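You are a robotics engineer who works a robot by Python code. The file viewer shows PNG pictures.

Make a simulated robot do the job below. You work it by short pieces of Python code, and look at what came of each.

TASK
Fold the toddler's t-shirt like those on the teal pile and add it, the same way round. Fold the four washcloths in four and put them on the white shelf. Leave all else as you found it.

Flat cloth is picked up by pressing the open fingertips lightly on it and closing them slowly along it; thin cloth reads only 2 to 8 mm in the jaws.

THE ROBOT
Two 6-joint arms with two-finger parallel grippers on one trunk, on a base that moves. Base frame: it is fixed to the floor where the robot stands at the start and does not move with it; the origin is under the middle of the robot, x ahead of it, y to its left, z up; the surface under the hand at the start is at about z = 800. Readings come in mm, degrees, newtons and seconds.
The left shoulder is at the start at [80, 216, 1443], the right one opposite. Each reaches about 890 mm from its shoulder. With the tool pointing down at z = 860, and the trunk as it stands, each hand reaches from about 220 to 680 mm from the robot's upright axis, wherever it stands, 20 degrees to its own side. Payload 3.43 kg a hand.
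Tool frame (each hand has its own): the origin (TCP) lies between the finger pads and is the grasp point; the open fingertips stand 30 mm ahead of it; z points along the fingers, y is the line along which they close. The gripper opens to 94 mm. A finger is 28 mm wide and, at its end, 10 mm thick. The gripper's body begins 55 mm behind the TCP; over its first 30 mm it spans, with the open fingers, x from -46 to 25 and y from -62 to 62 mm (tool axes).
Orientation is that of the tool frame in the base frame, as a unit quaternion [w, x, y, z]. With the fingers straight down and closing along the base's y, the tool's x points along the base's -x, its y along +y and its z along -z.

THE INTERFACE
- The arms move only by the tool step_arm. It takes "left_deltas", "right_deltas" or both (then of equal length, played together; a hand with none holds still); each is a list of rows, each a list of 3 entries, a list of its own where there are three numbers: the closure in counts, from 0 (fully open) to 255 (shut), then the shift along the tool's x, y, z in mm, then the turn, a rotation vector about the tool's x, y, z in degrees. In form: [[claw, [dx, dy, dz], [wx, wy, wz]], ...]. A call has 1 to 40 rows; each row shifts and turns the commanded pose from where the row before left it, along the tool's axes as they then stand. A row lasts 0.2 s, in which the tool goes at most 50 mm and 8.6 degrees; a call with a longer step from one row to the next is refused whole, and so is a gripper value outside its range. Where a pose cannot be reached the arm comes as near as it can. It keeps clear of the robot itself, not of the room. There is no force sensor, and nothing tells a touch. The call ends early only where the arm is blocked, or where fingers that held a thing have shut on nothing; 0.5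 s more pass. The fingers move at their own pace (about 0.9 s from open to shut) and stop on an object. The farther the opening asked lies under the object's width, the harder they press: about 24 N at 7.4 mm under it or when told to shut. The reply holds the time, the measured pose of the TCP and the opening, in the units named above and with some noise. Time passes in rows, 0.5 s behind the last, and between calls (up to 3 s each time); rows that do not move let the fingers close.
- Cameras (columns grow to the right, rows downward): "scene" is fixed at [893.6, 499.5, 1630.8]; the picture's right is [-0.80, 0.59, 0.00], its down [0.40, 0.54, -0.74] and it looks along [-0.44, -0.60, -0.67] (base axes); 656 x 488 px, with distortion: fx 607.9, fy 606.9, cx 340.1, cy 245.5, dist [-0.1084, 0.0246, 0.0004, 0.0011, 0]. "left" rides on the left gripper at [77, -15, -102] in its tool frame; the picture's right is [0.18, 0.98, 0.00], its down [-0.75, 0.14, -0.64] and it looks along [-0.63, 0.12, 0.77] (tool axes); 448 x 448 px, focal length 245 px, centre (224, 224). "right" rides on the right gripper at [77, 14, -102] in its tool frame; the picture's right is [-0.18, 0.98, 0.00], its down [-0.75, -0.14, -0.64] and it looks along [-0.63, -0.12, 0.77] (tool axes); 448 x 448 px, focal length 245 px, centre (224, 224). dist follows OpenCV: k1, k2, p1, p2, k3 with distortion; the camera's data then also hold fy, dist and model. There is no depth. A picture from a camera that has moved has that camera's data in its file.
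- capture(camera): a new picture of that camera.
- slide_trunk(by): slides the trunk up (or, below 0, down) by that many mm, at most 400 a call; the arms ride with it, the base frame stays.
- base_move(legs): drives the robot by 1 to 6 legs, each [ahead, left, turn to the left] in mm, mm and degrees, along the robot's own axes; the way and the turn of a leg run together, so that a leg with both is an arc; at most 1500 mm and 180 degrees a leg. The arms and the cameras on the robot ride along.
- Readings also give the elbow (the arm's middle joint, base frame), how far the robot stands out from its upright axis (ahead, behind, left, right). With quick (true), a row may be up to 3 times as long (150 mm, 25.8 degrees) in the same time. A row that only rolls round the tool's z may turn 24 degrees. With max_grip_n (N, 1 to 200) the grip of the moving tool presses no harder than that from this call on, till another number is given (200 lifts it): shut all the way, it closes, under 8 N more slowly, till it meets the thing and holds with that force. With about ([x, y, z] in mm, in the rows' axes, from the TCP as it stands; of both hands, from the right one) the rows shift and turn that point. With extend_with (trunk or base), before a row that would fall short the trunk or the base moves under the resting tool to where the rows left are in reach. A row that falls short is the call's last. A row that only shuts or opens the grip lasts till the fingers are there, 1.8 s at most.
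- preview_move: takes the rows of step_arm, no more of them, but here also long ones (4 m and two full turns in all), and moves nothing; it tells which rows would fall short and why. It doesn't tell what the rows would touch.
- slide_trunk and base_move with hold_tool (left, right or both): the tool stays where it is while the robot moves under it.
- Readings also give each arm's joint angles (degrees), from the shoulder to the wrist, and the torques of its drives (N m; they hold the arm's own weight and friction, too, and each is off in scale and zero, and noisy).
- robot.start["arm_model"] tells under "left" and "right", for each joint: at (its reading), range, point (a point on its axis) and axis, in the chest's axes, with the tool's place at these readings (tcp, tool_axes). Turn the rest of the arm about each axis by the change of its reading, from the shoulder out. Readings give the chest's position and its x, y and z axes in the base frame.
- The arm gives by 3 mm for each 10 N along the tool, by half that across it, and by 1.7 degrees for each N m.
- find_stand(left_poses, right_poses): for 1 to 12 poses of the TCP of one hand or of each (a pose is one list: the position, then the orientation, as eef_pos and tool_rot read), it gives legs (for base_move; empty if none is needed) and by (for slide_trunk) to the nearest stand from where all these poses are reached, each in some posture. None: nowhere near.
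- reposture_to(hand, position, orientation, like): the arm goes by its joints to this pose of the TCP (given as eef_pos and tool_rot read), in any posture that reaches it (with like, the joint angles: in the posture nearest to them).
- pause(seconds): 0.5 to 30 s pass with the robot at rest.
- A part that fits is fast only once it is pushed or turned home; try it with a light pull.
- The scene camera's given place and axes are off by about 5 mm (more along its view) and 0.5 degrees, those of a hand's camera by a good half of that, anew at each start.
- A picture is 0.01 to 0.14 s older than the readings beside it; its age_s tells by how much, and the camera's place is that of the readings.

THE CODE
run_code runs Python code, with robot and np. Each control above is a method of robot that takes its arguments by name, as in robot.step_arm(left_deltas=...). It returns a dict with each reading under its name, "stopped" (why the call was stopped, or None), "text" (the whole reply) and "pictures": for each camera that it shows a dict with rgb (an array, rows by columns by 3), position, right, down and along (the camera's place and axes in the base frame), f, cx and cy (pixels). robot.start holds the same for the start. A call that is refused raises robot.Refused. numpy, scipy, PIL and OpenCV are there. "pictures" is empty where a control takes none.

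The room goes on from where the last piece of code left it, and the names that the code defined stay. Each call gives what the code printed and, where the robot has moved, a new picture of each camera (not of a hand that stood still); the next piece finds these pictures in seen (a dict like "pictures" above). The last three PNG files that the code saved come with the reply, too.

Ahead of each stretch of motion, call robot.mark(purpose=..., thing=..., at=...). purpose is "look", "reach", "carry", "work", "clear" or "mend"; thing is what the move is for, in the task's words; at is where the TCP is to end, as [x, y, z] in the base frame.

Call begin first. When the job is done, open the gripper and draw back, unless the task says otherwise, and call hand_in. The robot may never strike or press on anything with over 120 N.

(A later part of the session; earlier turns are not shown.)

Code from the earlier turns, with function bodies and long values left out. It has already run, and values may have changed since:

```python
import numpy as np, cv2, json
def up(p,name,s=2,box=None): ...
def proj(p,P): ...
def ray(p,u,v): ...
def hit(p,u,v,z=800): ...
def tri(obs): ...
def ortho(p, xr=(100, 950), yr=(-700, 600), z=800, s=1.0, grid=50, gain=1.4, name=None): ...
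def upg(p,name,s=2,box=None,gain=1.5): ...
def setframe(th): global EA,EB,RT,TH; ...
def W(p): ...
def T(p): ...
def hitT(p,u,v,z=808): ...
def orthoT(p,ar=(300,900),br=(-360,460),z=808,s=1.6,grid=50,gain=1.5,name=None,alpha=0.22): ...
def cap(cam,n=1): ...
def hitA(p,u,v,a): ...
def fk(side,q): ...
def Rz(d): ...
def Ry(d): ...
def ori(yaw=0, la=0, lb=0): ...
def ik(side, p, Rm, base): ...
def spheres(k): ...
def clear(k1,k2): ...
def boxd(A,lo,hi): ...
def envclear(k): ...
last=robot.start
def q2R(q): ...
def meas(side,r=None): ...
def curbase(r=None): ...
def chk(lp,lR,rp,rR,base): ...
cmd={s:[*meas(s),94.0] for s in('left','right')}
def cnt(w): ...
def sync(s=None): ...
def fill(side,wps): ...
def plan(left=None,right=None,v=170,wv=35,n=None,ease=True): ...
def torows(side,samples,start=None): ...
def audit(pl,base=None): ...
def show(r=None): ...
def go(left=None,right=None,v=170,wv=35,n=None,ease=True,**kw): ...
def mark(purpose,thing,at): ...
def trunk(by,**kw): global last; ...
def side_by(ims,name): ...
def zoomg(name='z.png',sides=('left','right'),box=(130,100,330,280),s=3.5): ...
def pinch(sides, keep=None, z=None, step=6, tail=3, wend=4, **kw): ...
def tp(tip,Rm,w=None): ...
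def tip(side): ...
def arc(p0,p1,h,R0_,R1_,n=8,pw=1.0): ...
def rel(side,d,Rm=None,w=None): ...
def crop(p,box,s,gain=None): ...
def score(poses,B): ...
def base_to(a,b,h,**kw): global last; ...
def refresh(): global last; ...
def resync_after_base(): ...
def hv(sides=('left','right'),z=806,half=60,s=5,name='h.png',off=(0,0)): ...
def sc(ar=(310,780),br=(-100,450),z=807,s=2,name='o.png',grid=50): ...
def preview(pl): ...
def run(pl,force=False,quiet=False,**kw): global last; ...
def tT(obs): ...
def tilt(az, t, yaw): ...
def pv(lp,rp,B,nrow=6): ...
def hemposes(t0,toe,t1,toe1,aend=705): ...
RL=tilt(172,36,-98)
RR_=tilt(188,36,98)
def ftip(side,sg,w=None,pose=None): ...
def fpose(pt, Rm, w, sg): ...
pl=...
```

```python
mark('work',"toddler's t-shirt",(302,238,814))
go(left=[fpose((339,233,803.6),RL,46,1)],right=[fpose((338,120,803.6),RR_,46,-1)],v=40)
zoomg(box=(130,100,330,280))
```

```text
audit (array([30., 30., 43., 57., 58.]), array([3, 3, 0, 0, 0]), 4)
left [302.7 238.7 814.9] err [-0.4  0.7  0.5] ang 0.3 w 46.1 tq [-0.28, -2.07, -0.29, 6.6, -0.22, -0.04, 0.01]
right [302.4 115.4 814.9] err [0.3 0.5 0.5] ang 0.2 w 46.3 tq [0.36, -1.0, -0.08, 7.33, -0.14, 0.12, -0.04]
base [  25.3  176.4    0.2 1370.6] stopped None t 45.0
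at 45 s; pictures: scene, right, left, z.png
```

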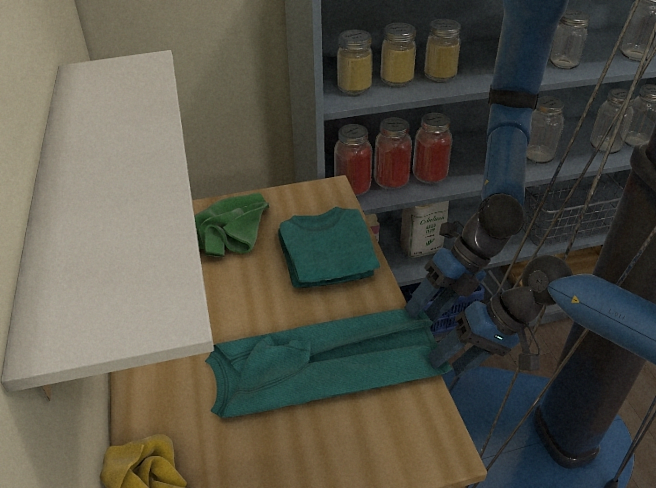

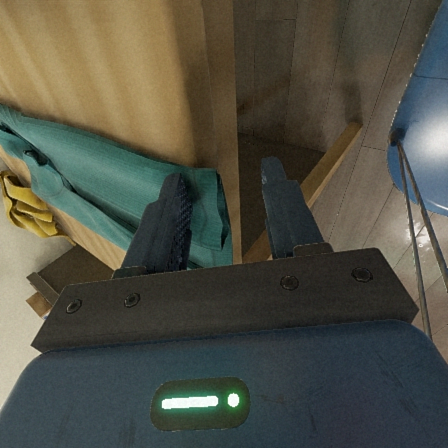

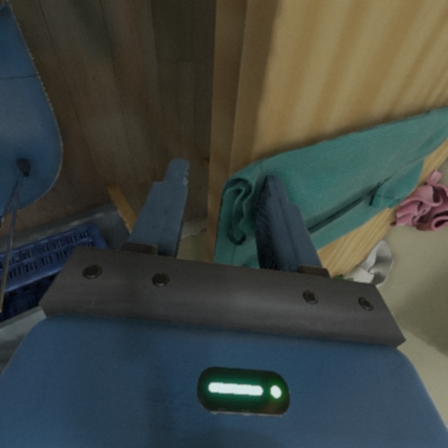

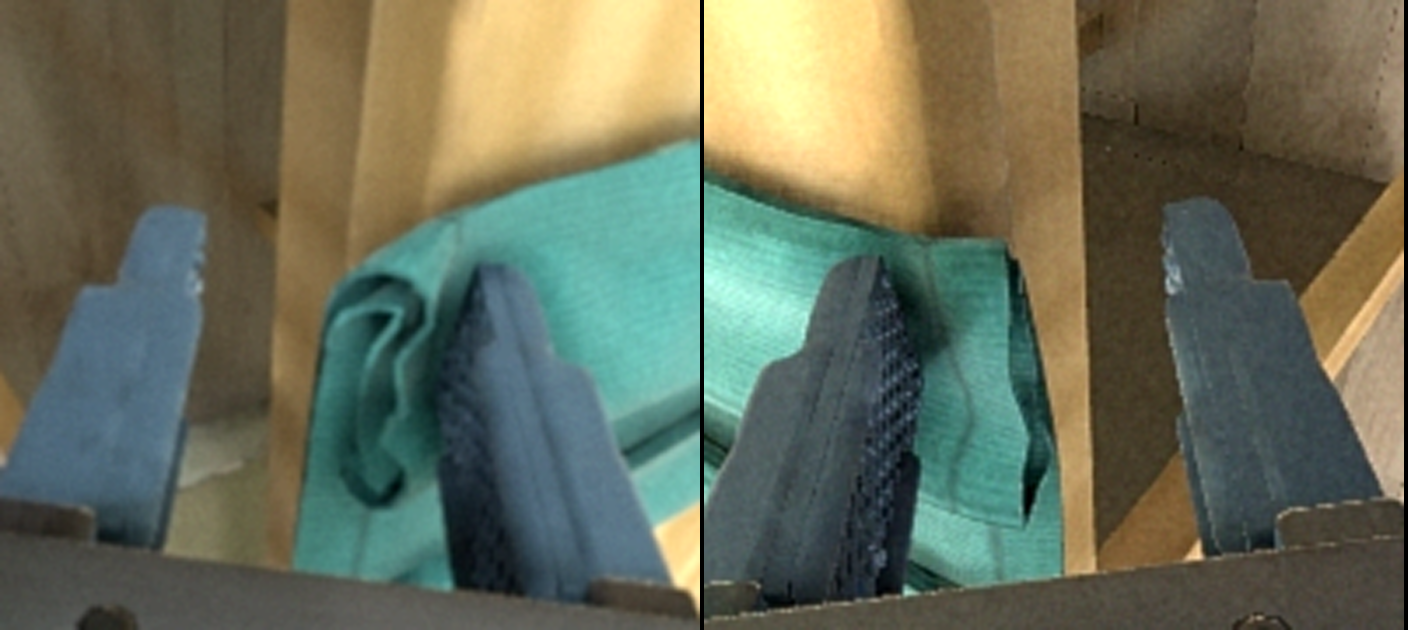

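```python
seq=[((305,783),46),((314,786),46),((323,787),46),((328,790),46),((329,797),44),((330,803),38),((331,805),29),((331,806),20),((331,806),11),((331,806),0),((331,806),0)]
pl={'left':[fpose((a,236.5,z),RL,max(w,4),-1)[:2]+(w,) for (a,z),w in seq],'right':[fpose((a,116.5,z),RR_,max(w,4),1)[:2]+(w,) for (a,z),w in seq]}
print(ftip('left',-1),ftip('right',1))
run(pl); zoomg(box=(130,100,330,280)); S6=sc()
```

```text
[302.14738996 238.17929658 776.56187839] [301.14738996 114.82070342 776.56187839]
audit (array([27., 27., 40., 64., 64.]), array([6, 6, 0, 3, 3]), 11)
left [314.6 239.3 832.3] err [-0.6  0.6  0.9] ang 0.3 w 6.0 tq [0.06, -1.49, 0.05, 7.57, -0.52, 0.09, -0.04]
right [314.8 114.7 831.5] err [-0.4  0.4  0.1] ang 0.2 w 5.7 tq [0.02, -1.05, -0.17, 7.68, -0.25, 0.21, 0.0]
base [  25.3  176.4    0.2 1370.6] stopped None t 48.7
at 49 s; pictures: scene, right, left, z.png, o.png
```

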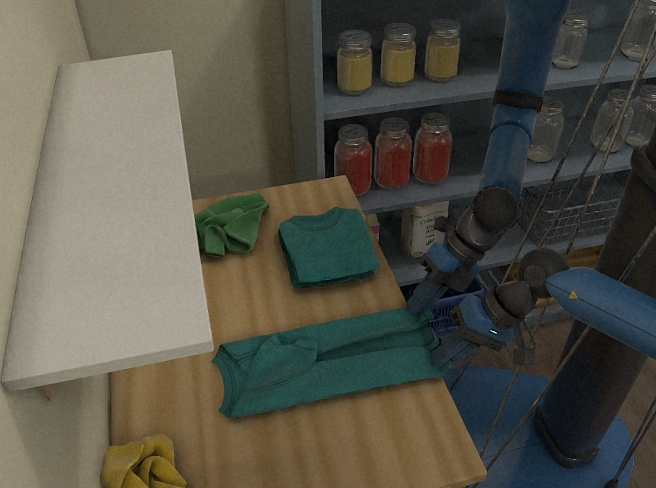

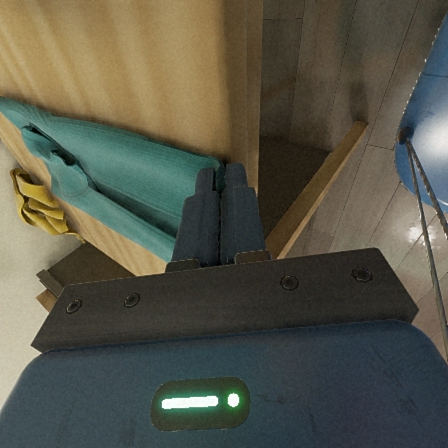

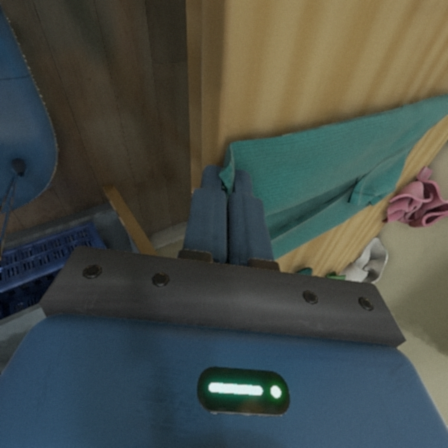

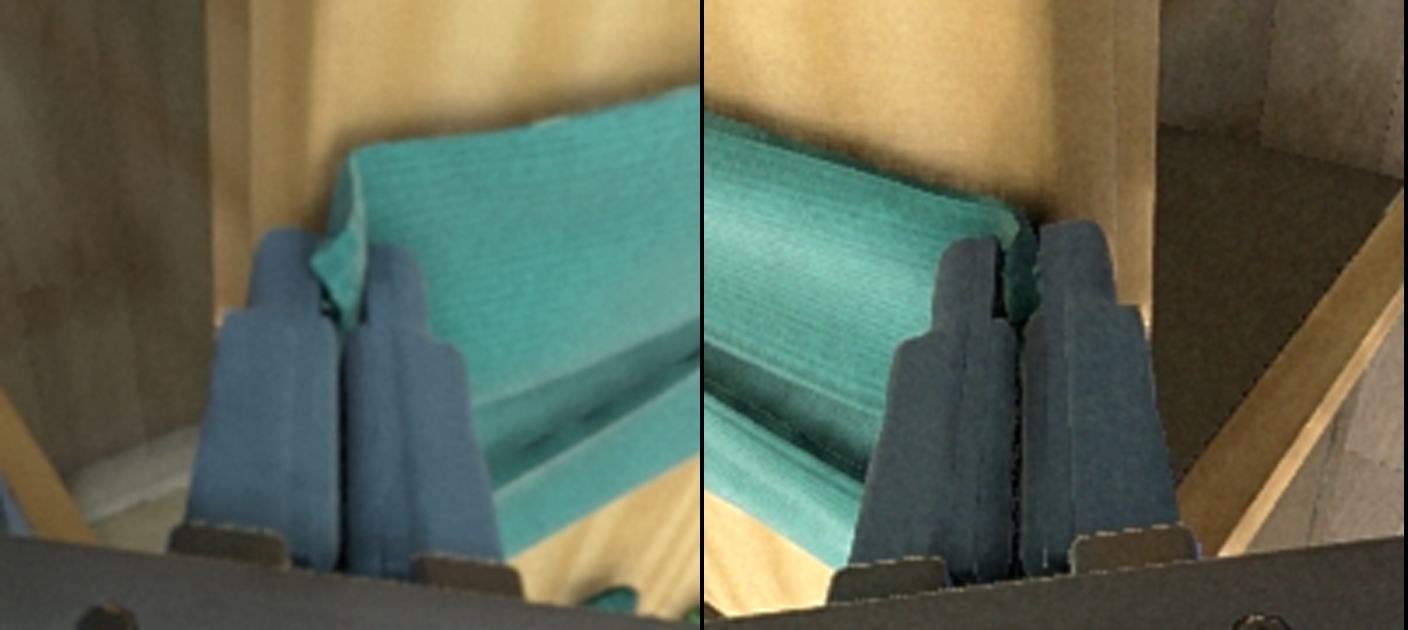

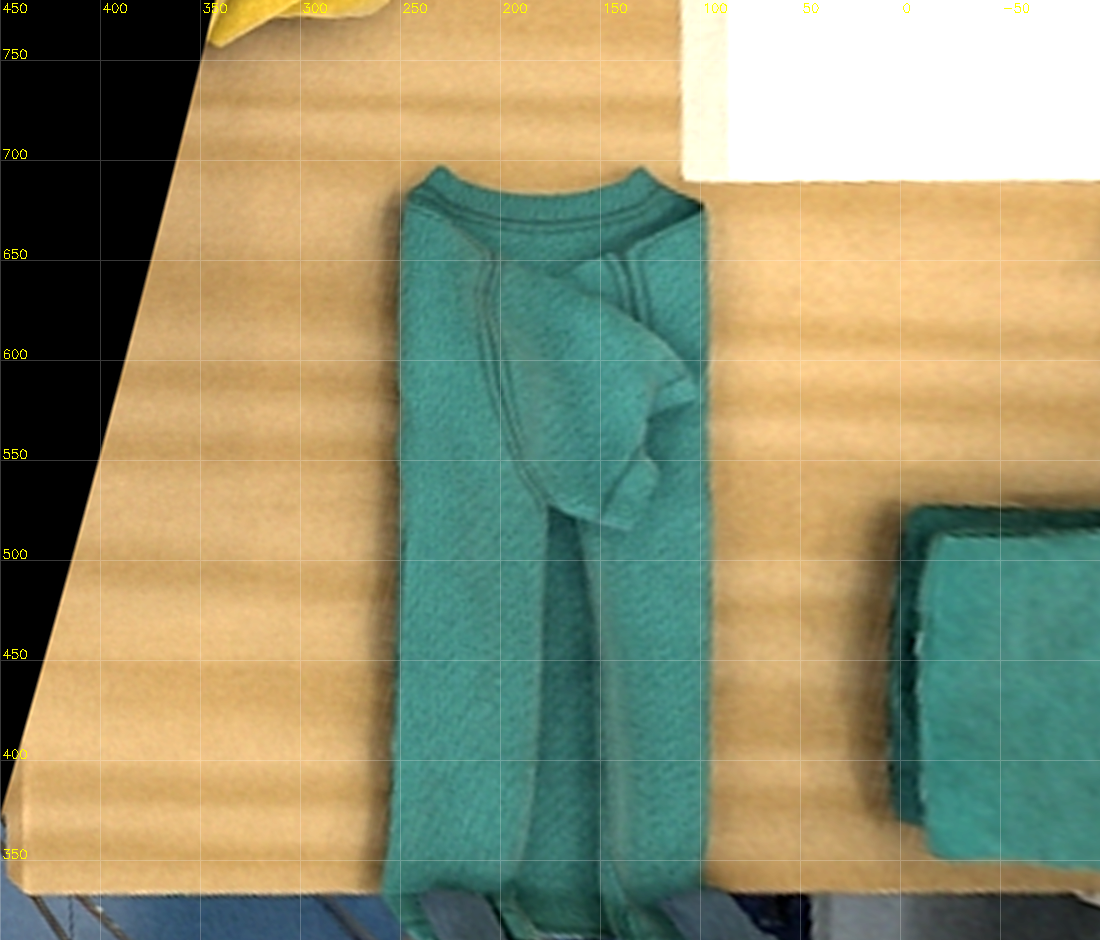

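```python
RLe=ori(-90,4,9); RRe=ori(90,4,-9)
pl=plan(left=arc(tip('left'),(660,232,826),128,RL,RLe,10,0.9),right=arc(tip('right'),(660,113,826),128,RR_,RRe,10,0.9),v=120)
print(audit(pl))
mark('work',"toddler's t-shirt",pl['left'][-1][0])
run(pl); zoomg(box=(60,20,390,280),s=2.4); sc();
```

```text
(array([ 5.,  5., 45., 26., 26.]), array([11, 12,  0, 17, 17]), 21)
audit (array([ 5.,  5., 45., 26., 26.]), array([11, 12,  0, 17, 17]), 21)
left [662.1 236.6 855.7] err [ 0.  -0.1  0.1] ang 0.1 w 5.0 tq [-0.51, 24.26, -0.32, 7.18, 0.13, -0.1, 0.07]
right [661.5 108.8 855.5] err [-0.6  0.5 -0.1] ang 0.3 w 5.3 tq [0.19, 13.35, -0.1, 7.85, 0.08, -0.2, 0.04]
base [  25.5  176.3    0.2 1370.6] stopped None t 53.4
at 54 s; pictures: scene, right, left, z.png, o.png
```

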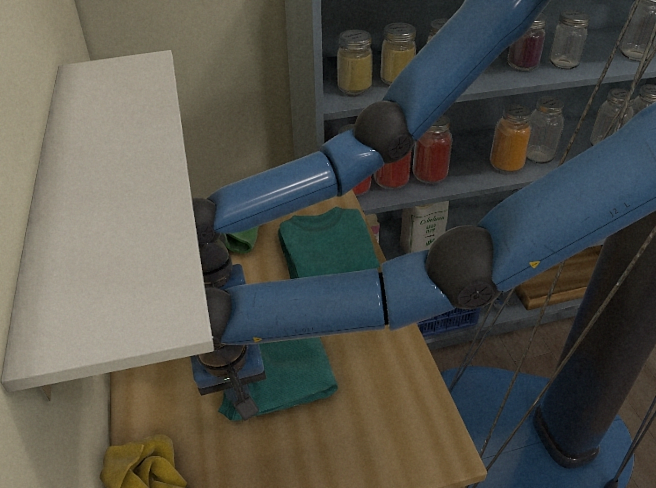

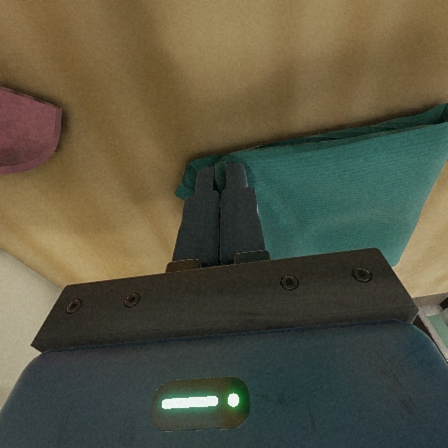

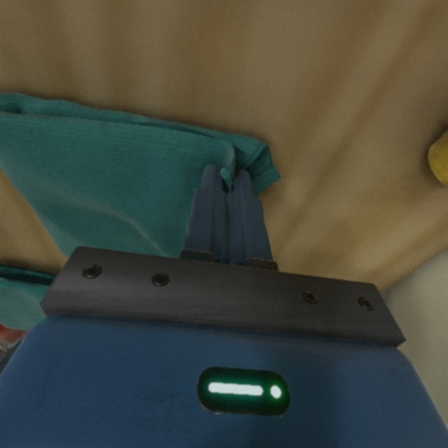

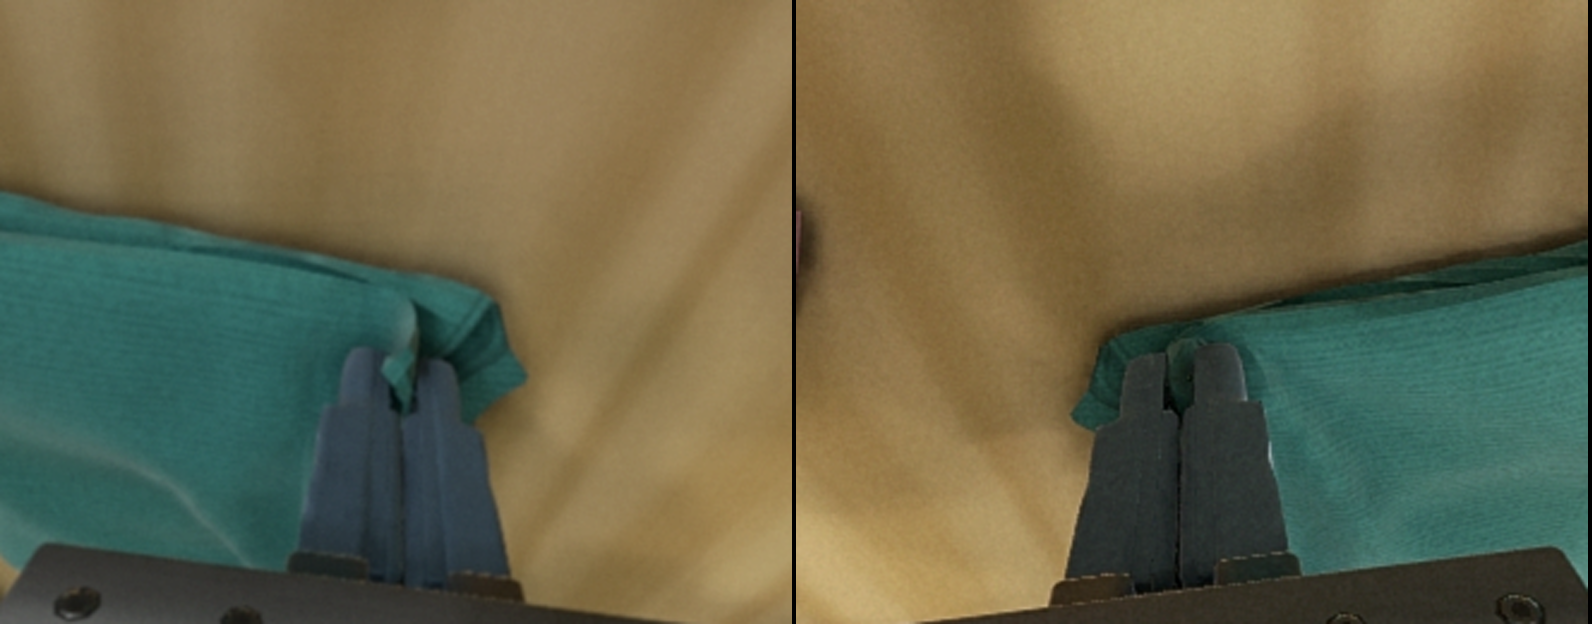

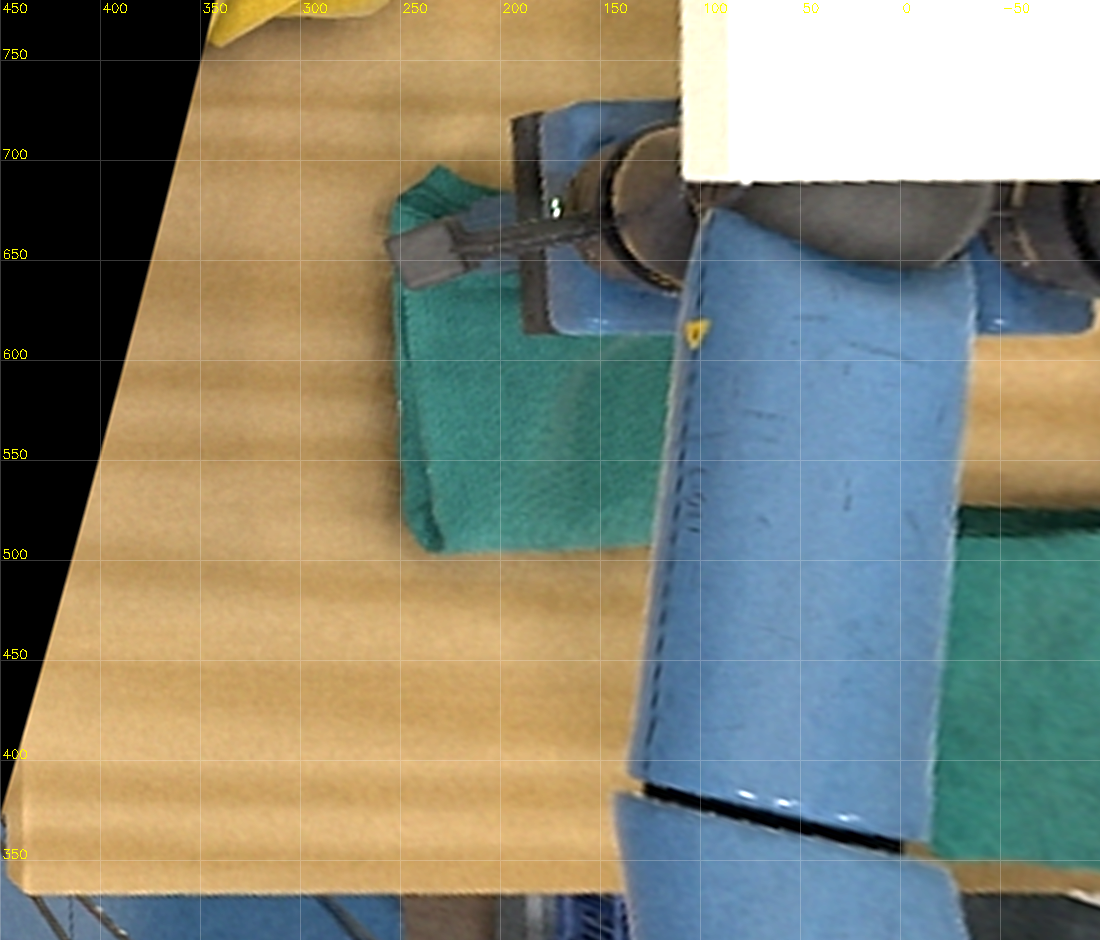

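```python
mark('clear',"toddler's t-shirt",(560,230,900))
seq=[((0,0,0),4,12),((3,0,0),3,22),((7,0,0),1,26),((15,0,-2),-2,26),((26,0,-3),-6,26),((36,0,-3),-10,26),((43,0,2),-12,26),((42,0,16),-13,26),((28,0,34),-14,30),((-2,0,48),-16,36)]
tl=tip('left');tr=tip('right')
pl={'left':[tp(tl+d,ori(-90,la,9),w) for d,la,w in seq],'right':[tp(tr+d,ori(90,la,-9),w) for d,la,w in seq]}
run(pl)
mark('reach',"toddler's t-shirt",(470,175,880))
go(left=[tp((570,215,884),ori(-90,-26,7),50),tp((490,185,868),ori(-90,-40,0),64)],right=[tp((570,60,892),ori(65,-16,-10),36),tp((470,20,892),ori(40,-14,-12),36)],v=180)
zoomg(box=(0,0,448,280),s=1.8); sc();
```

```text
audit (array([10., 11., 65., 41., 46.]), array([0, 0, 9, 0, 8]), 10)
left [649.7 236.3 902.3] err [-0.1 -0.3 -0.2] ang 0.2 w 36.1 tq [-0.51, 21.27, -0.46, 7.74, 0.05, 0.28, 0.01]
right [650.1 108.6 902.4] err [ 0.3  0.2 -0.1] ang 0.1 w 36.4 tq [0.29, 11.45, -0.17, 7.94, 0.05, 0.41, -0.01]
base [  25.3  176.5    0.2 1370.6] stopped None t 62.1
audit (array([28., 13., 68., 70., 66.]), array([1, 8, 0, 0, 0]), 9)
left [471.7 184.6 891. ] err [ 0.9 -0.4  0. ] ang 0.3 w 62.7 tq [-0.34, 8.85, -0.18, 8.51, -0.75, 0.28, -0.07]
right [462.6  14.  920.2] err [-0.2  0.2 -0.3] ang 0.2 w 36.4 tq [-0.15, 4.47, -0.14, 8.12, 0.11, 0.49, 0.01]
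base [  25.5  176.4    0.2 1370.6] stopped None t 65.0
at 65 s; pictures: scene, right, left, z.png, o.png
```

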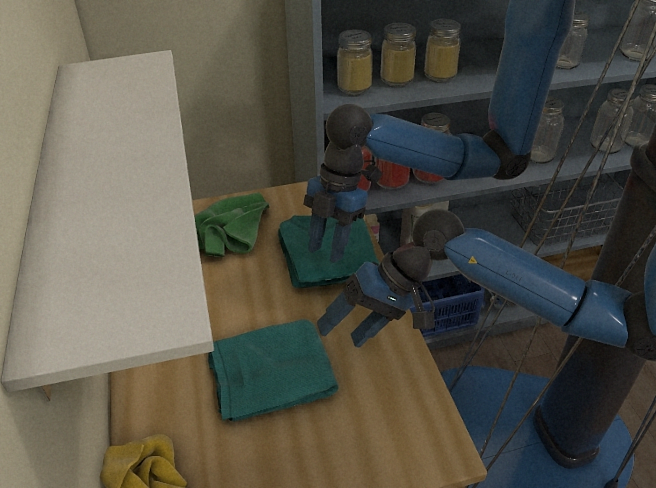

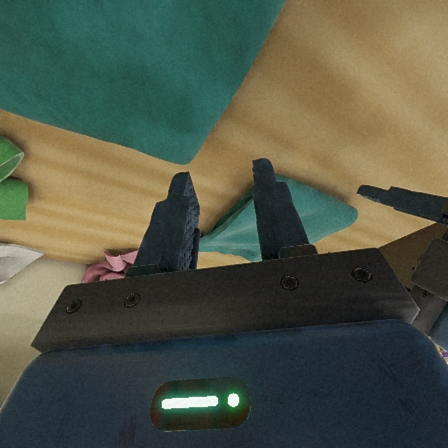

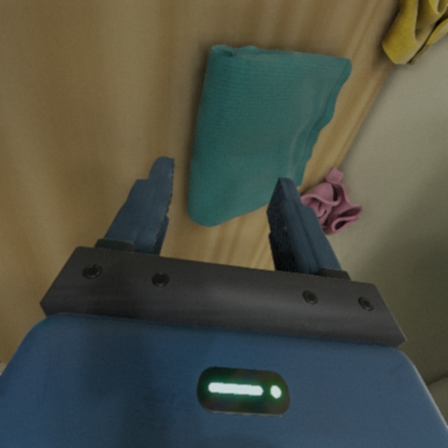

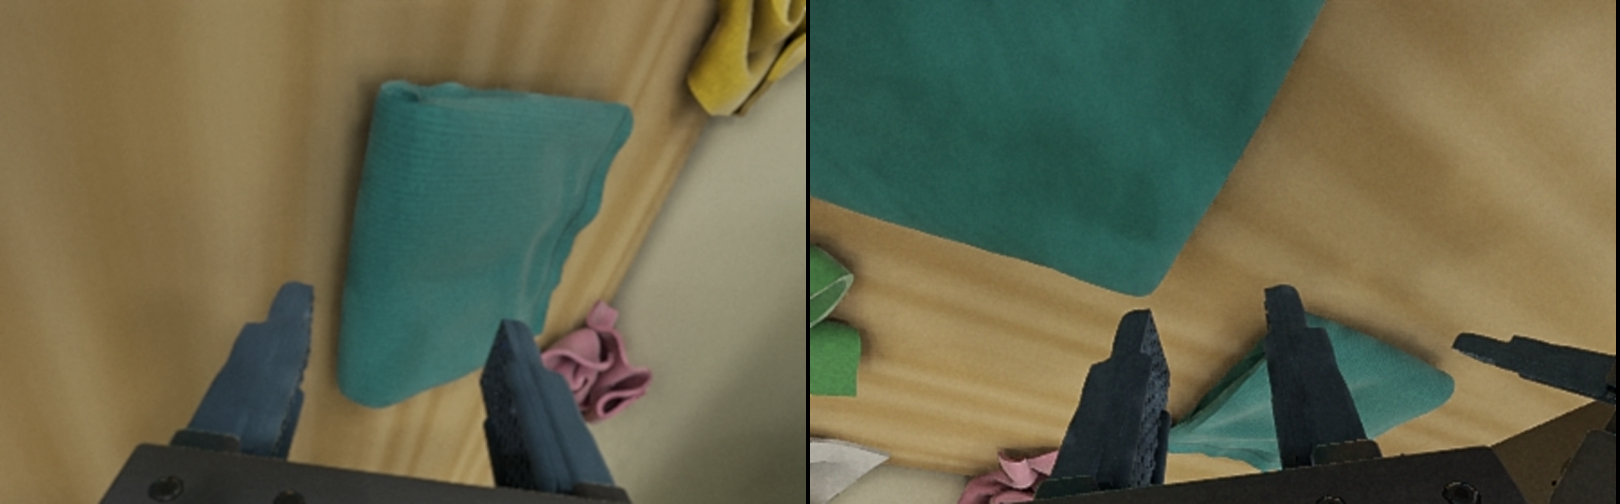

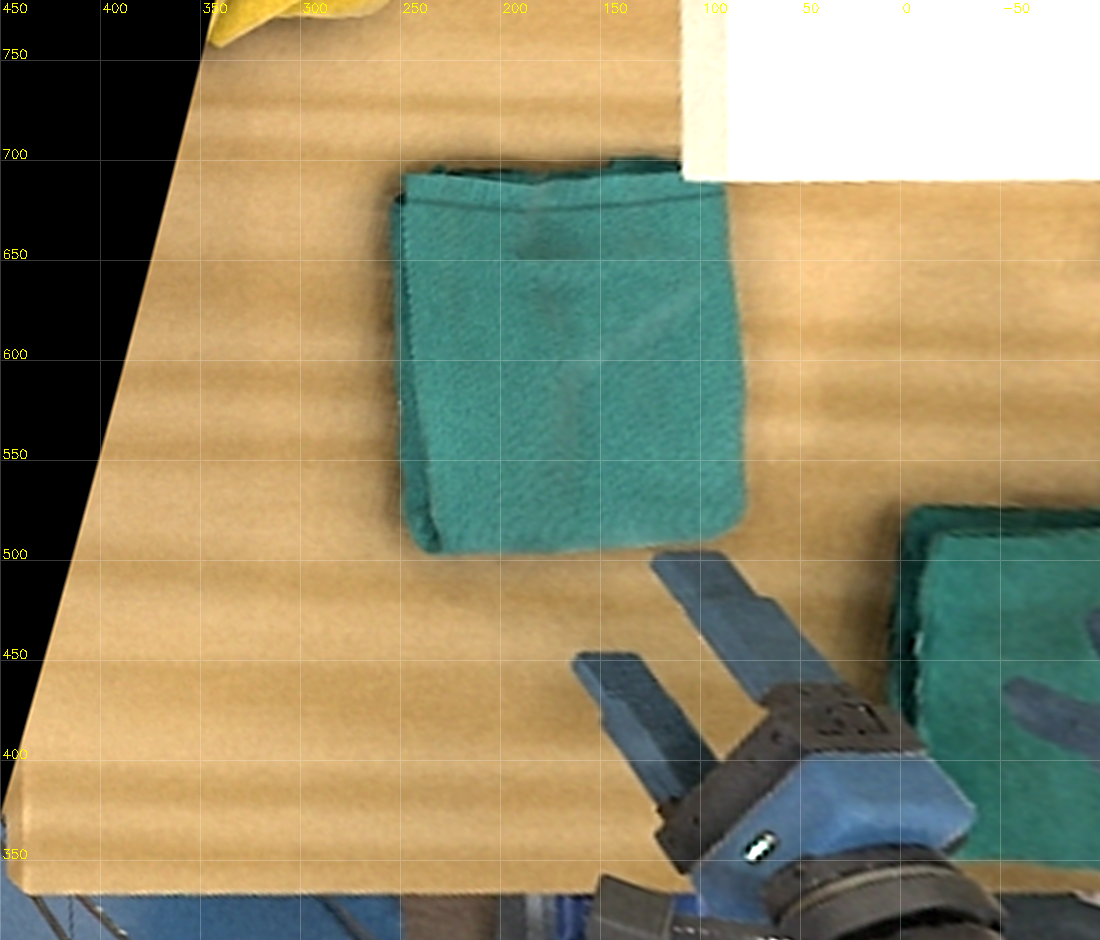

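```python
for B in [(25,176,0,1370),(-40,176,0,1370),(-60,120,0,1370)]:
  for b,t,sk in [(173,40,0),(230,45,0),(230,50,0),(173,50,25),(200,55,25),(200,60,30),(230,60,30)]:
    Rm=ori(-90,-t,0)@Ry(-sk); l=tp((322,b,806),Rm); rr=tp((400,b-10,808),ori(0,8,-15))
    k=ik('left',l[0],l[1],B)
    print(B,b,t,sk,k['wr'].round(),chk(l[0],l[1],rr[0],rr[1],B)[0],k['q'].round(),pv(l,None,B,8)[:90])
```

```text
(25, 176, 0, 1370) 173 40 0 [171. 173. 986.] [34. 13. 23. 79. 55.] [-73. -20.   0. 111. -39. -80. -14.] left hand would fall short: row 6, 7, 8 (row 6: the arm would meet the robot's body; short
(25, 176, 0, 1370) 230 45 0 [156. 230. 972.] [33. 16. 31. 80. 55.] [-72. -29.   0. 114. -44. -74.  -9.] left hand would fall short: row 7, 8 (row 7: the arm would meet the robot's body; short by
(25, 176, 0, 1370) 230 50 0 [142. 230. 957.] [30. 16. 40. 81. 55.] [-77. -29.   0. 112. -51. -75.  -3.] left hand would fall short: row 6, 7, 8 (row 6: the arm would meet the robot's body; short
(25, 176, 0, 1370) 173 50 25 [159. 272. 943.] [32. 13. 58. 76. 55.] [-66. -34.   0. 111. -47. -39.  -9.] left hand would fall short: row 8 (row 8: the arm would meet the robot's body; short by 11
(25, 176, 0, 1370) 200 55 25 [148. 299. 928.] [29. 14. 59. 77. 55.] [-65. -37.   0. 110. -60. -35.   2.] left hand would fall short: row 8 (row 8: the arm would meet the robot's body; short by 9.
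(25, 176, 0, 1370) 200 60 30 [146. 318. 908.] [28. 14. 59. 75. 55.] [-61. -38.   0. 106. -77. -25.  14.] every row is in reach
(25, 176, 0, 1370) 230 60 30 [146. 348. 908.] [24. 16. 59. 75. 55.] [-47. -42.   0. 107. -83. -12.  14.] every row is in reach
(-40, 176, 0, 1370) 173 40 0 [171. 173. 986.] [39. 14. 23. 79. 55.] [-59. -16.   0. 108. -35. -72. -26.] every row is in reach
(-40, 176, 0, 1370) 230 45 0 [156. 230. 972.] [35. 17. 31. 80. 55.] [-54. -24.   0. 112. -40. -63. -25.] every row is in reach
(-40, 176, 0, 1370) 230 50 0 [142. 230. 957.] [38. 17. 40. 81. 55.] [-58. -25.   0. 109. -47. -62. -17.] every row is in reach
(-40, 176, 0, 1370) 173 50 25 [159. 272. 943.] [38. 14. 58. 76. 55.] [-45. -28.   0. 108. -24. -29. -41.] every row is in reach
(-40, 176, 0, 1370) 200 55 25 [148. 299. 928.] [35. 15. 59. 77. 55.] [-41. -31.   0. 107. -28. -20. -41.] every row is in reach
(-40, 176, 0, 1370) 200 60 30 [146. 318. 908.] [34. 15. 59. 75. 55.] [-35. -32.   0. 104.  -9.  -7. -64.] every row is in reach
(-40, 176, 0, 1370) 230 60 30 [146. 348. 908.] [32. 17. 59. 75. 55.] [ -23.  -34.    0.  105.   57.  -12. -135.] every row is in reach
(-60, 120, 0, 1370) 173 40 0 [171. 173. 986.] [35. 18. 23. 79. 55.] [-47. -21.   0. 112. -31. -65. -36.] every row is in reach
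(-60, 120, 0, 1370) 230 45 0 [156. 230. 972.] [33. 22. 31. 80. 55.] [-38. -29.   0. 114. -33. -52. -39.] every row is in reach
(-60, 120, 0, 1370) 230 50 0 [142. 230. 957.] [35. 22. 40. 81. 55.] [-41. -30.   0. 112. -42. -49. -30.] every row is in reach
(-60, 120, 0, 1370) 173 50 25 [159. 272. 943.] [35. 18. 58. 76. 55.] [-24. -31.   0. 110.  13. -26. -86.] every row is in reach
(-60, 120, 0, 1370) 200 55 25 [148. 299. 928.] [33. 20. 59. 77. 55.] [ -16.  -33.    0.  108.   35.  -21. -114.] every row is in reach
(-60, 120, 0, 1370) 200 60 30 [146. 318. 908.] [20. 20. 59. 75. 55.] [  -8.  -32.    0.  104.   69.  -25. -152.] every row is in reach
(-60, 120, 0, 1370) 230 60 30 [146. 348. 908.] [11. 22. 59. 75. 55.] [   5.  -32.    0.  104.   72.  -37. -161.] every row is in reach
at 65 s; pictures: scene
```

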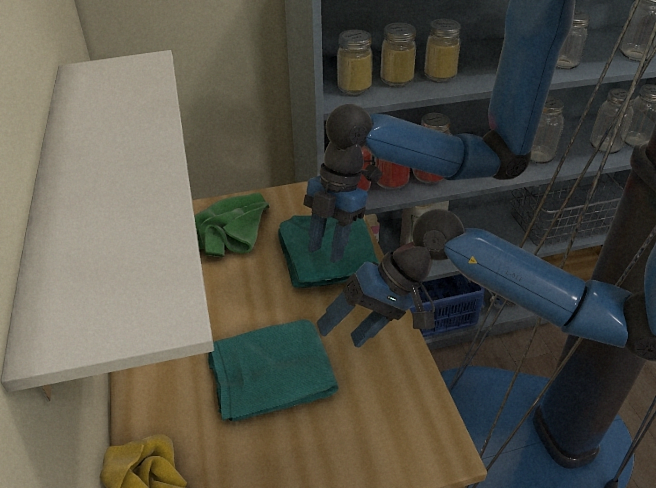

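```python
SK=25
def PR(yaw,t):   # packet grip: yaw, t = lean of the wrist toward the +y finger (negative: toward the -y finger)
    return Rz(yaw)@ori(0,0,t)@Ry(-SK)
def carrypath(b):
    return [tp((324,b,808),PR(-90,-55)),tp((345,b,870),PR(-90,-42)),tp((395,b-5,950),PR(-85,-22)),tp((430,b-40,1000),PR(-60,-5)),tp((437,20,1015),PR(-25,10)),tp((437,-100,1015),PR(0,20)),tp((437,-120,985),PR(0,25)),tp((437,-70,930),PR(0,45)),tp((437,-20,855),PR(0,62))]
for B in [(25,176,0,1370),(0,100,0,1370),(-40,80,0,1370),(-40,80,0,1430),(-20,100,0,1430),(-20,100,-15,1430)]:
    P=carrypath(175); ks=[ik('left',p[0],p[1],B) for p in P]
    print(B,[round(k['marg']) for k in ks],[round(envclear(k)) for k in ks],ks[0]['q'].round(),pv(P,None,B,8)[:150])
print(PR(-90,-55)[:,2],(ori(-90,-55,0)@Ry(-25))[:,2])
for k in ks: print(k['q'].round(),k['wr'].round())
```

```text
(25, 176, 0, 1370) [32, 20, 11, 4, 8, 19, 29, 44, 55] [78, 105, 187, 210, 217, 238, 218, 134, 29] [-69. -34.   0. 109. -59. -39.   1.] left hand would fall short: row 8, 12, 13, 14, 15, 16 (row 8: the arm would meet the robot's body; short by 23.0 mm and 4.0 degrees; another posture o
(0, 100, 0, 1370) [26, 19, 10, 2, 6, 16, 26, 37, 51] [78, 105, 187, 210, 217, 235, 218, 134, 29] [-31. -40.   0. 111.  -4. -12. -69.] left hand would fall short: row 13, 14, 15 (row 13: the arm would meet the other arm; short by 73.0 mm and 16.0 degrees; another posture of the arm re
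(-40, 80, 0, 1370) [30, 21, 15, 2, 7, 18, 27, 41, 55] [78, 105, 187, 210, 217, 238, 218, 134, 29] [ -11.  -36.    0.  110.   45.  -23. -126.] left hand would fall short: row 13, 14, 15 (row 13: the arm would meet the other arm; short by 35.0 mm and 8.0 degrees; another posture of the arm rea
(-40, 80, 0, 1430) [23, 33, 24, 13, 17, 27, 37, 50, 54] [78, 105, 187, 210, 217, 238, 218, 134, 29] [ -11.  -32.    0.   96.   67.  -17. -149.] left hand would fall short: row 13, 14 (row 13: the arm would meet the other arm; short by 33.0 mm and 7.0 degrees; another posture of the arm reaches
(-20, 100, 0, 1430) [33, 32, 21, 14, 17, 27, 37, 49, 57] [78, 105, 187, 210, 217, 238, 218, 134, 29] [ -25.  -33.    0.   96.   42.   -6. -118.] left hand would fall short: row 8, 13, 14, 15 (row 8: the arm can't take that pose from this posture; short by 8.0 mm and 1.0 degrees; another posture
(-20, 100, -15, 1430) [-2, 25, 14, 13, 15, 23, 34, 40, 53] [78, 105, 187, 210, 217, 238, 218, 134, 29] [  -5.  -41.    0.   98.   95.   -8. -174.] left hand would fall short: row 8, 9, 10 (row 8: the arm can't take that pose from this posture; short by 14.0 mm and 1.0 degrees; another posture of 
[ 0.74240388 -0.42261826 -0.51983679] [ 0.74240388 -0.42261826 -0.51983679]
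[  -5.  -41.    0.   98.   95.   -8. -174.] [150. 274. 930.]
[   6.  -41.    0.  119.   33.  -38. -110.] [ 202.  274. 1028.]
[  7. -25.   0. 133.  20. -82. -81.] [ 307.  262. 1147.]
[  -2.   -9.    0.  133.   14. -102.  -39.] [ 364.  212. 1212.]
[ -23.   -0.    0.  126.    4. -100.   16.] [ 363.   95. 1225.]
[-39.  10.   0. 112.  -9. -92.  56.] [ 338.  -27. 1215.]
[-40.   8.   0. 107.  -7. -81.  59.] [ 338.  -30. 1178.]
[-28.  -8.   0. 107.  14. -51.  49.] [ 338.   81. 1081.]
[-13. -13.   0.  89.  66. -34.  -0.] [338. 168. 955.]
at 65 s; pictures: scene
```

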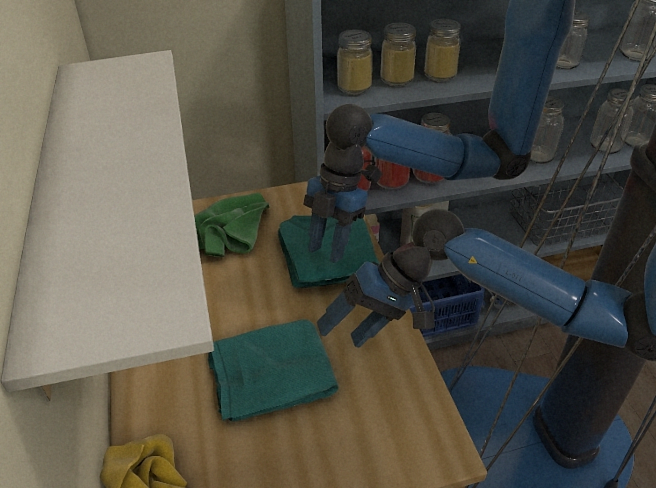

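```python
SK=15
def carrypath(b):
    return [tp((324,b,808),PR(-90,-54)),tp((345,b,870),PR(-90,-42)),tp((395,b-5,950),PR(-85,-26)),tp((430,b-50,990),PR(-60,-10)),tp((437,10,1005),PR(-25,12)),tp((437,-100,1005),PR(0,24)),tp((437,-120,985),PR(0,27)),tp((437,-70,930),PR(0,45)),tp((437,-20,855),PR(0,62))]
for B in [(-30,130,0,1370),(-30,130,0,1430),(-50,130,0,1430)]:
    P=carrypath(175); ks=[ik('left',p[0],p[1],B) for p in P]
    print(B,[round(k['marg']) for k in ks],[round(envclear(k)) for k in ks],ks[0]['q'].round(),pv(P[:4],None,B,8)[:150])
    for a in (565,365+25): print(chk(*P[0][:2],*tp((a,173,809),ori(0,10 if a<400 else 0,-8))[:2],B)[0])
```

```text
(-30, 130, 0, 1370) [34, 21, 15, 0, 2, 18, 25, 46, 61] [82, 109, 186, 210, 200, 222, 219, 137, 32] [-50. -32.   0. 110. -47. -37. -19.] every row is in reach
[ 34.  16. 164.  82.  65.]
[34. 12. 44. 82. 62.]
(-30, 130, 0, 1430) [38, 32, 23, 10, 12, 28, 35, 56, 44] [82, 109, 186, 210, 200, 222, 219, 137, 32] [-50. -28.   0.  97. -58. -31.  -5.] every row is in reach
[ 38.  -0. 174.  82.  65.]
[38. 23. 44. 82. 62.]
(-50, 130, 0, 1430) [40, 34, 26, 11, 13, 29, 36, 56, 39] [82, 109, 186, 210, 200, 222, 219, 137, 32] [-45. -26.   0.  96. -54. -27. -13.] every row is in reach
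[ 40.  -8. 174.  82.  65.]
[40. 24. 44. 82. 62.]
at 65 s; pictures: scene
```

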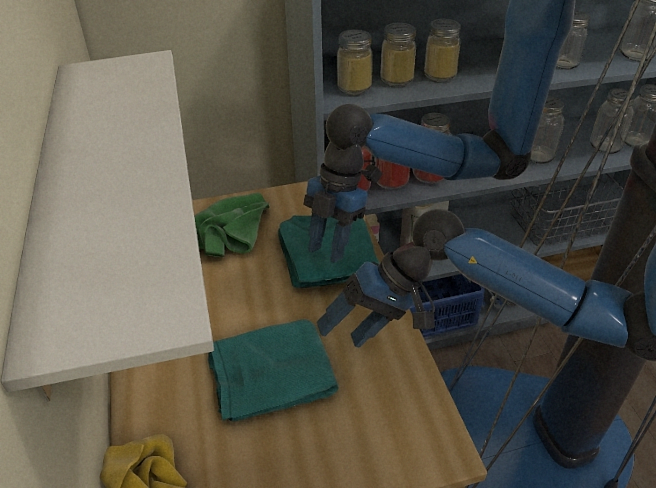

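```python
mark('reach',"toddler's t-shirt",(598,173,845))
base_to(-25,135,0); resync_after_base()
RG=PR(-90,-54)
go(left=[tp((370,185,856),PR(-90,-48),70),tp((318,183,826),RG,76),tp((312,183,818),RG,76)],right=[tp((520,105,880),ori(14,-8,-5),70),tp((597,172,852),ori(0,-3,0),90),tp((598,173,816),ori(0,-3,0),90)],v=160)
zoomg(box=(0,0,448,280),s=1.8)
```

```text
left [418.6 142.9 891.3] err [ 1.1 -0.   0.3] ang 0.3 w 62.7 tq [-0.14, 8.89, -0.69, 8.63, -0.79, 0.29, 0.03]
right [409.6 -27.9 920.4] err [ 0.1  0.4 -0.1] ang 0.2 w 36.4 tq [0.33, 4.73, -0.26, 7.88, 0.2, 0.48, 0.01]
base [ -27.7  134.3    0.2 1370.6] stopped None t 66.7
audit (array([27.,  6., 69., 76., 74.]), array([ 5, 10,  1,  3,  8]), 11)
left [287.8 191.1 835.6] err [-0.7  0.3  0.6] ang 0.2 w 75.7 tq [-0.73, -2.11, -0.4, 7.8, -1.0, 0.35, 0.09]
right [596.3 173.6 846.8] err [-0.2  0.6  0.8] ang 0.2 w 90.2 tq [0.06, 13.57, -0.13, 7.2, -0.04, 0.02, -0.01]
base [ -26.5  135.6    0.2 1370.6] stopped None t 70.0
at 70 s; pictures: scene, right, left, z.png
```

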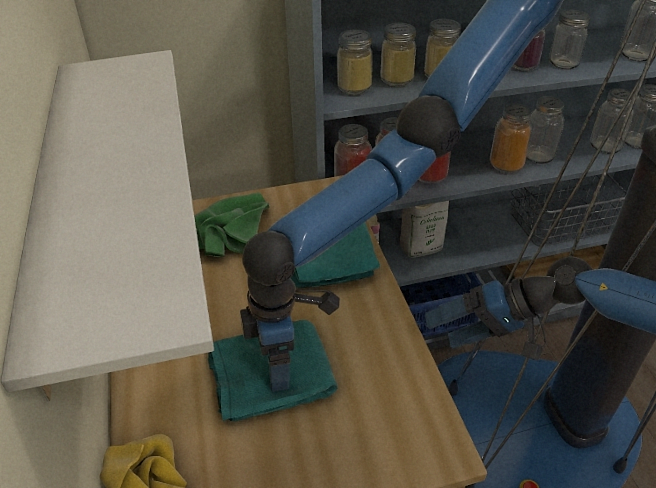

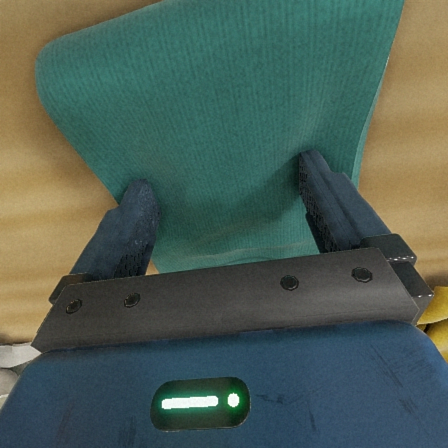

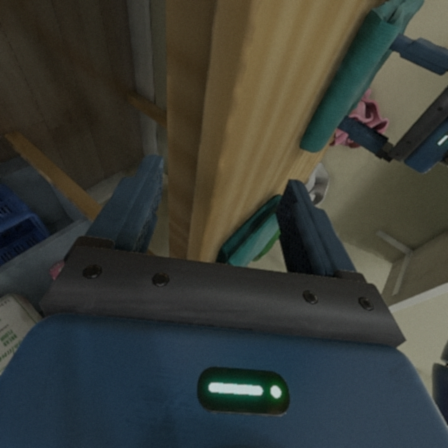

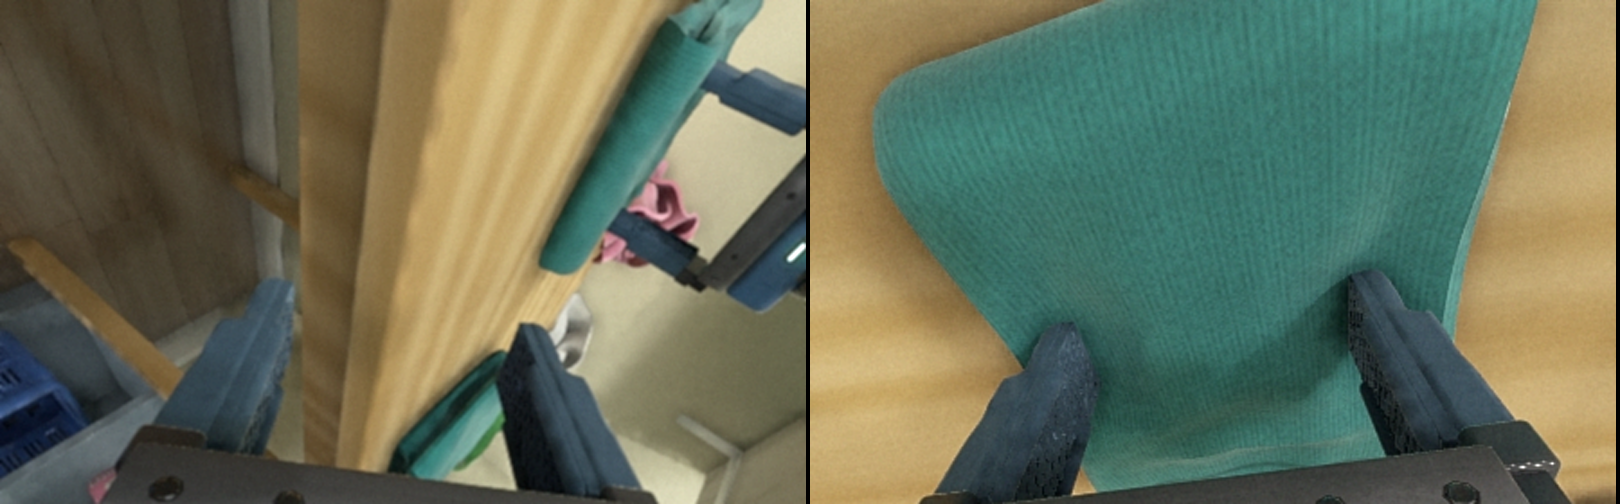

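```python
mark('carry',"toddler's t-shirt",(385,173,845))
go(right=[tp((548,173,815),ori(0,-2,0),90)],v=70)
sc();
```

```text
audit (array([ 32.,   9., 142.,  97.,  77.]), array([0, 0, 4, 0, 4]), 5)
left [287.7 190.9 835.5] err [-0.9  0.2  0.5] ang 0.3 w 75.7 tq [-0.76, -1.58, -0.36, 8.16, -0.79, 0.23, 0.01]
right [547.2 173.3 845.9] err [0.2 0.3 0.9] ang 0.2 w 90.2 tq [0.44, 11.4, -0.23, 7.27, 0.08, -0.32, -0.04]
base [ -26.6  135.4    0.2 1370.6] stopped None t 72.1
at 72 s; pictures: scene, right, o.png
```

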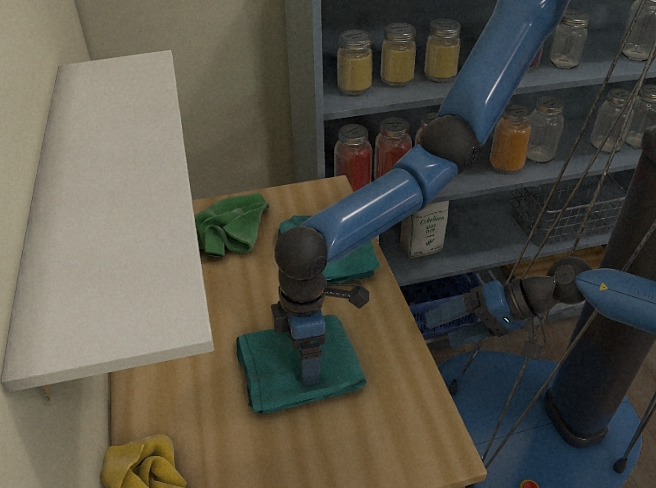

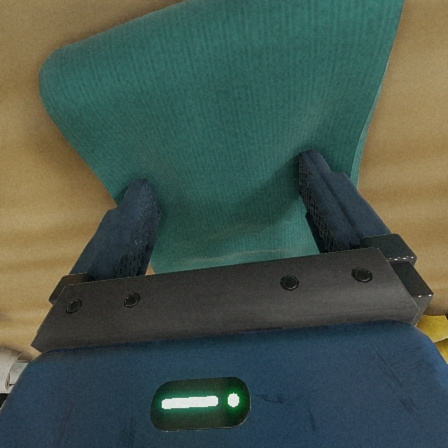

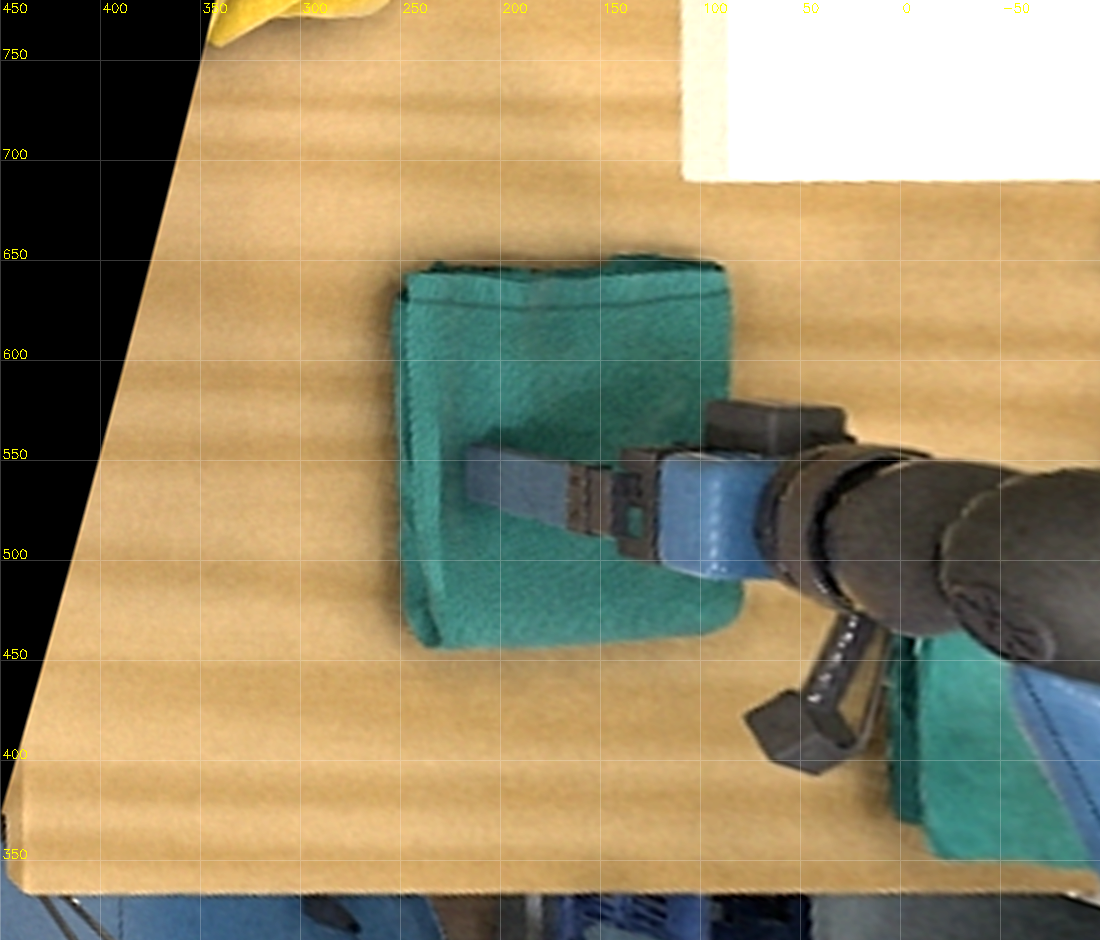

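```python
go(right=[tp((470,175,815),ori(0,1,0),90),tp((386,177,815),ori(0,5,0),90)],v=100)
sc(ar=(250,600),br=(0,350),z=815,s=2.5,grid=25); zoomg(box=(60,20,390,280),s=2.4)
```

```text
audit (array([32., 10., 31., 97., 76.]), array([0, 8, 8, 0, 8]), 9)
left [287.8 191.1 835.4] err [-0.7  0.3  0.4] ang 0.2 w 75.7 tq [-0.12, -1.59, -0.22, 8.34, -0.78, 0.2, 0.02]
right [389.5 177.8 845.9] err [0.9 0.8 1. ] ang 0.2 w 90.2 tq [0.33, 8.24, -0.08, 6.87, 0.17, -0.38, -0.03]
base [ -26.4  135.5    0.2 1370.6] stopped None t 74.3
at 75 s; pictures: scene, right, o.png, z.png
```

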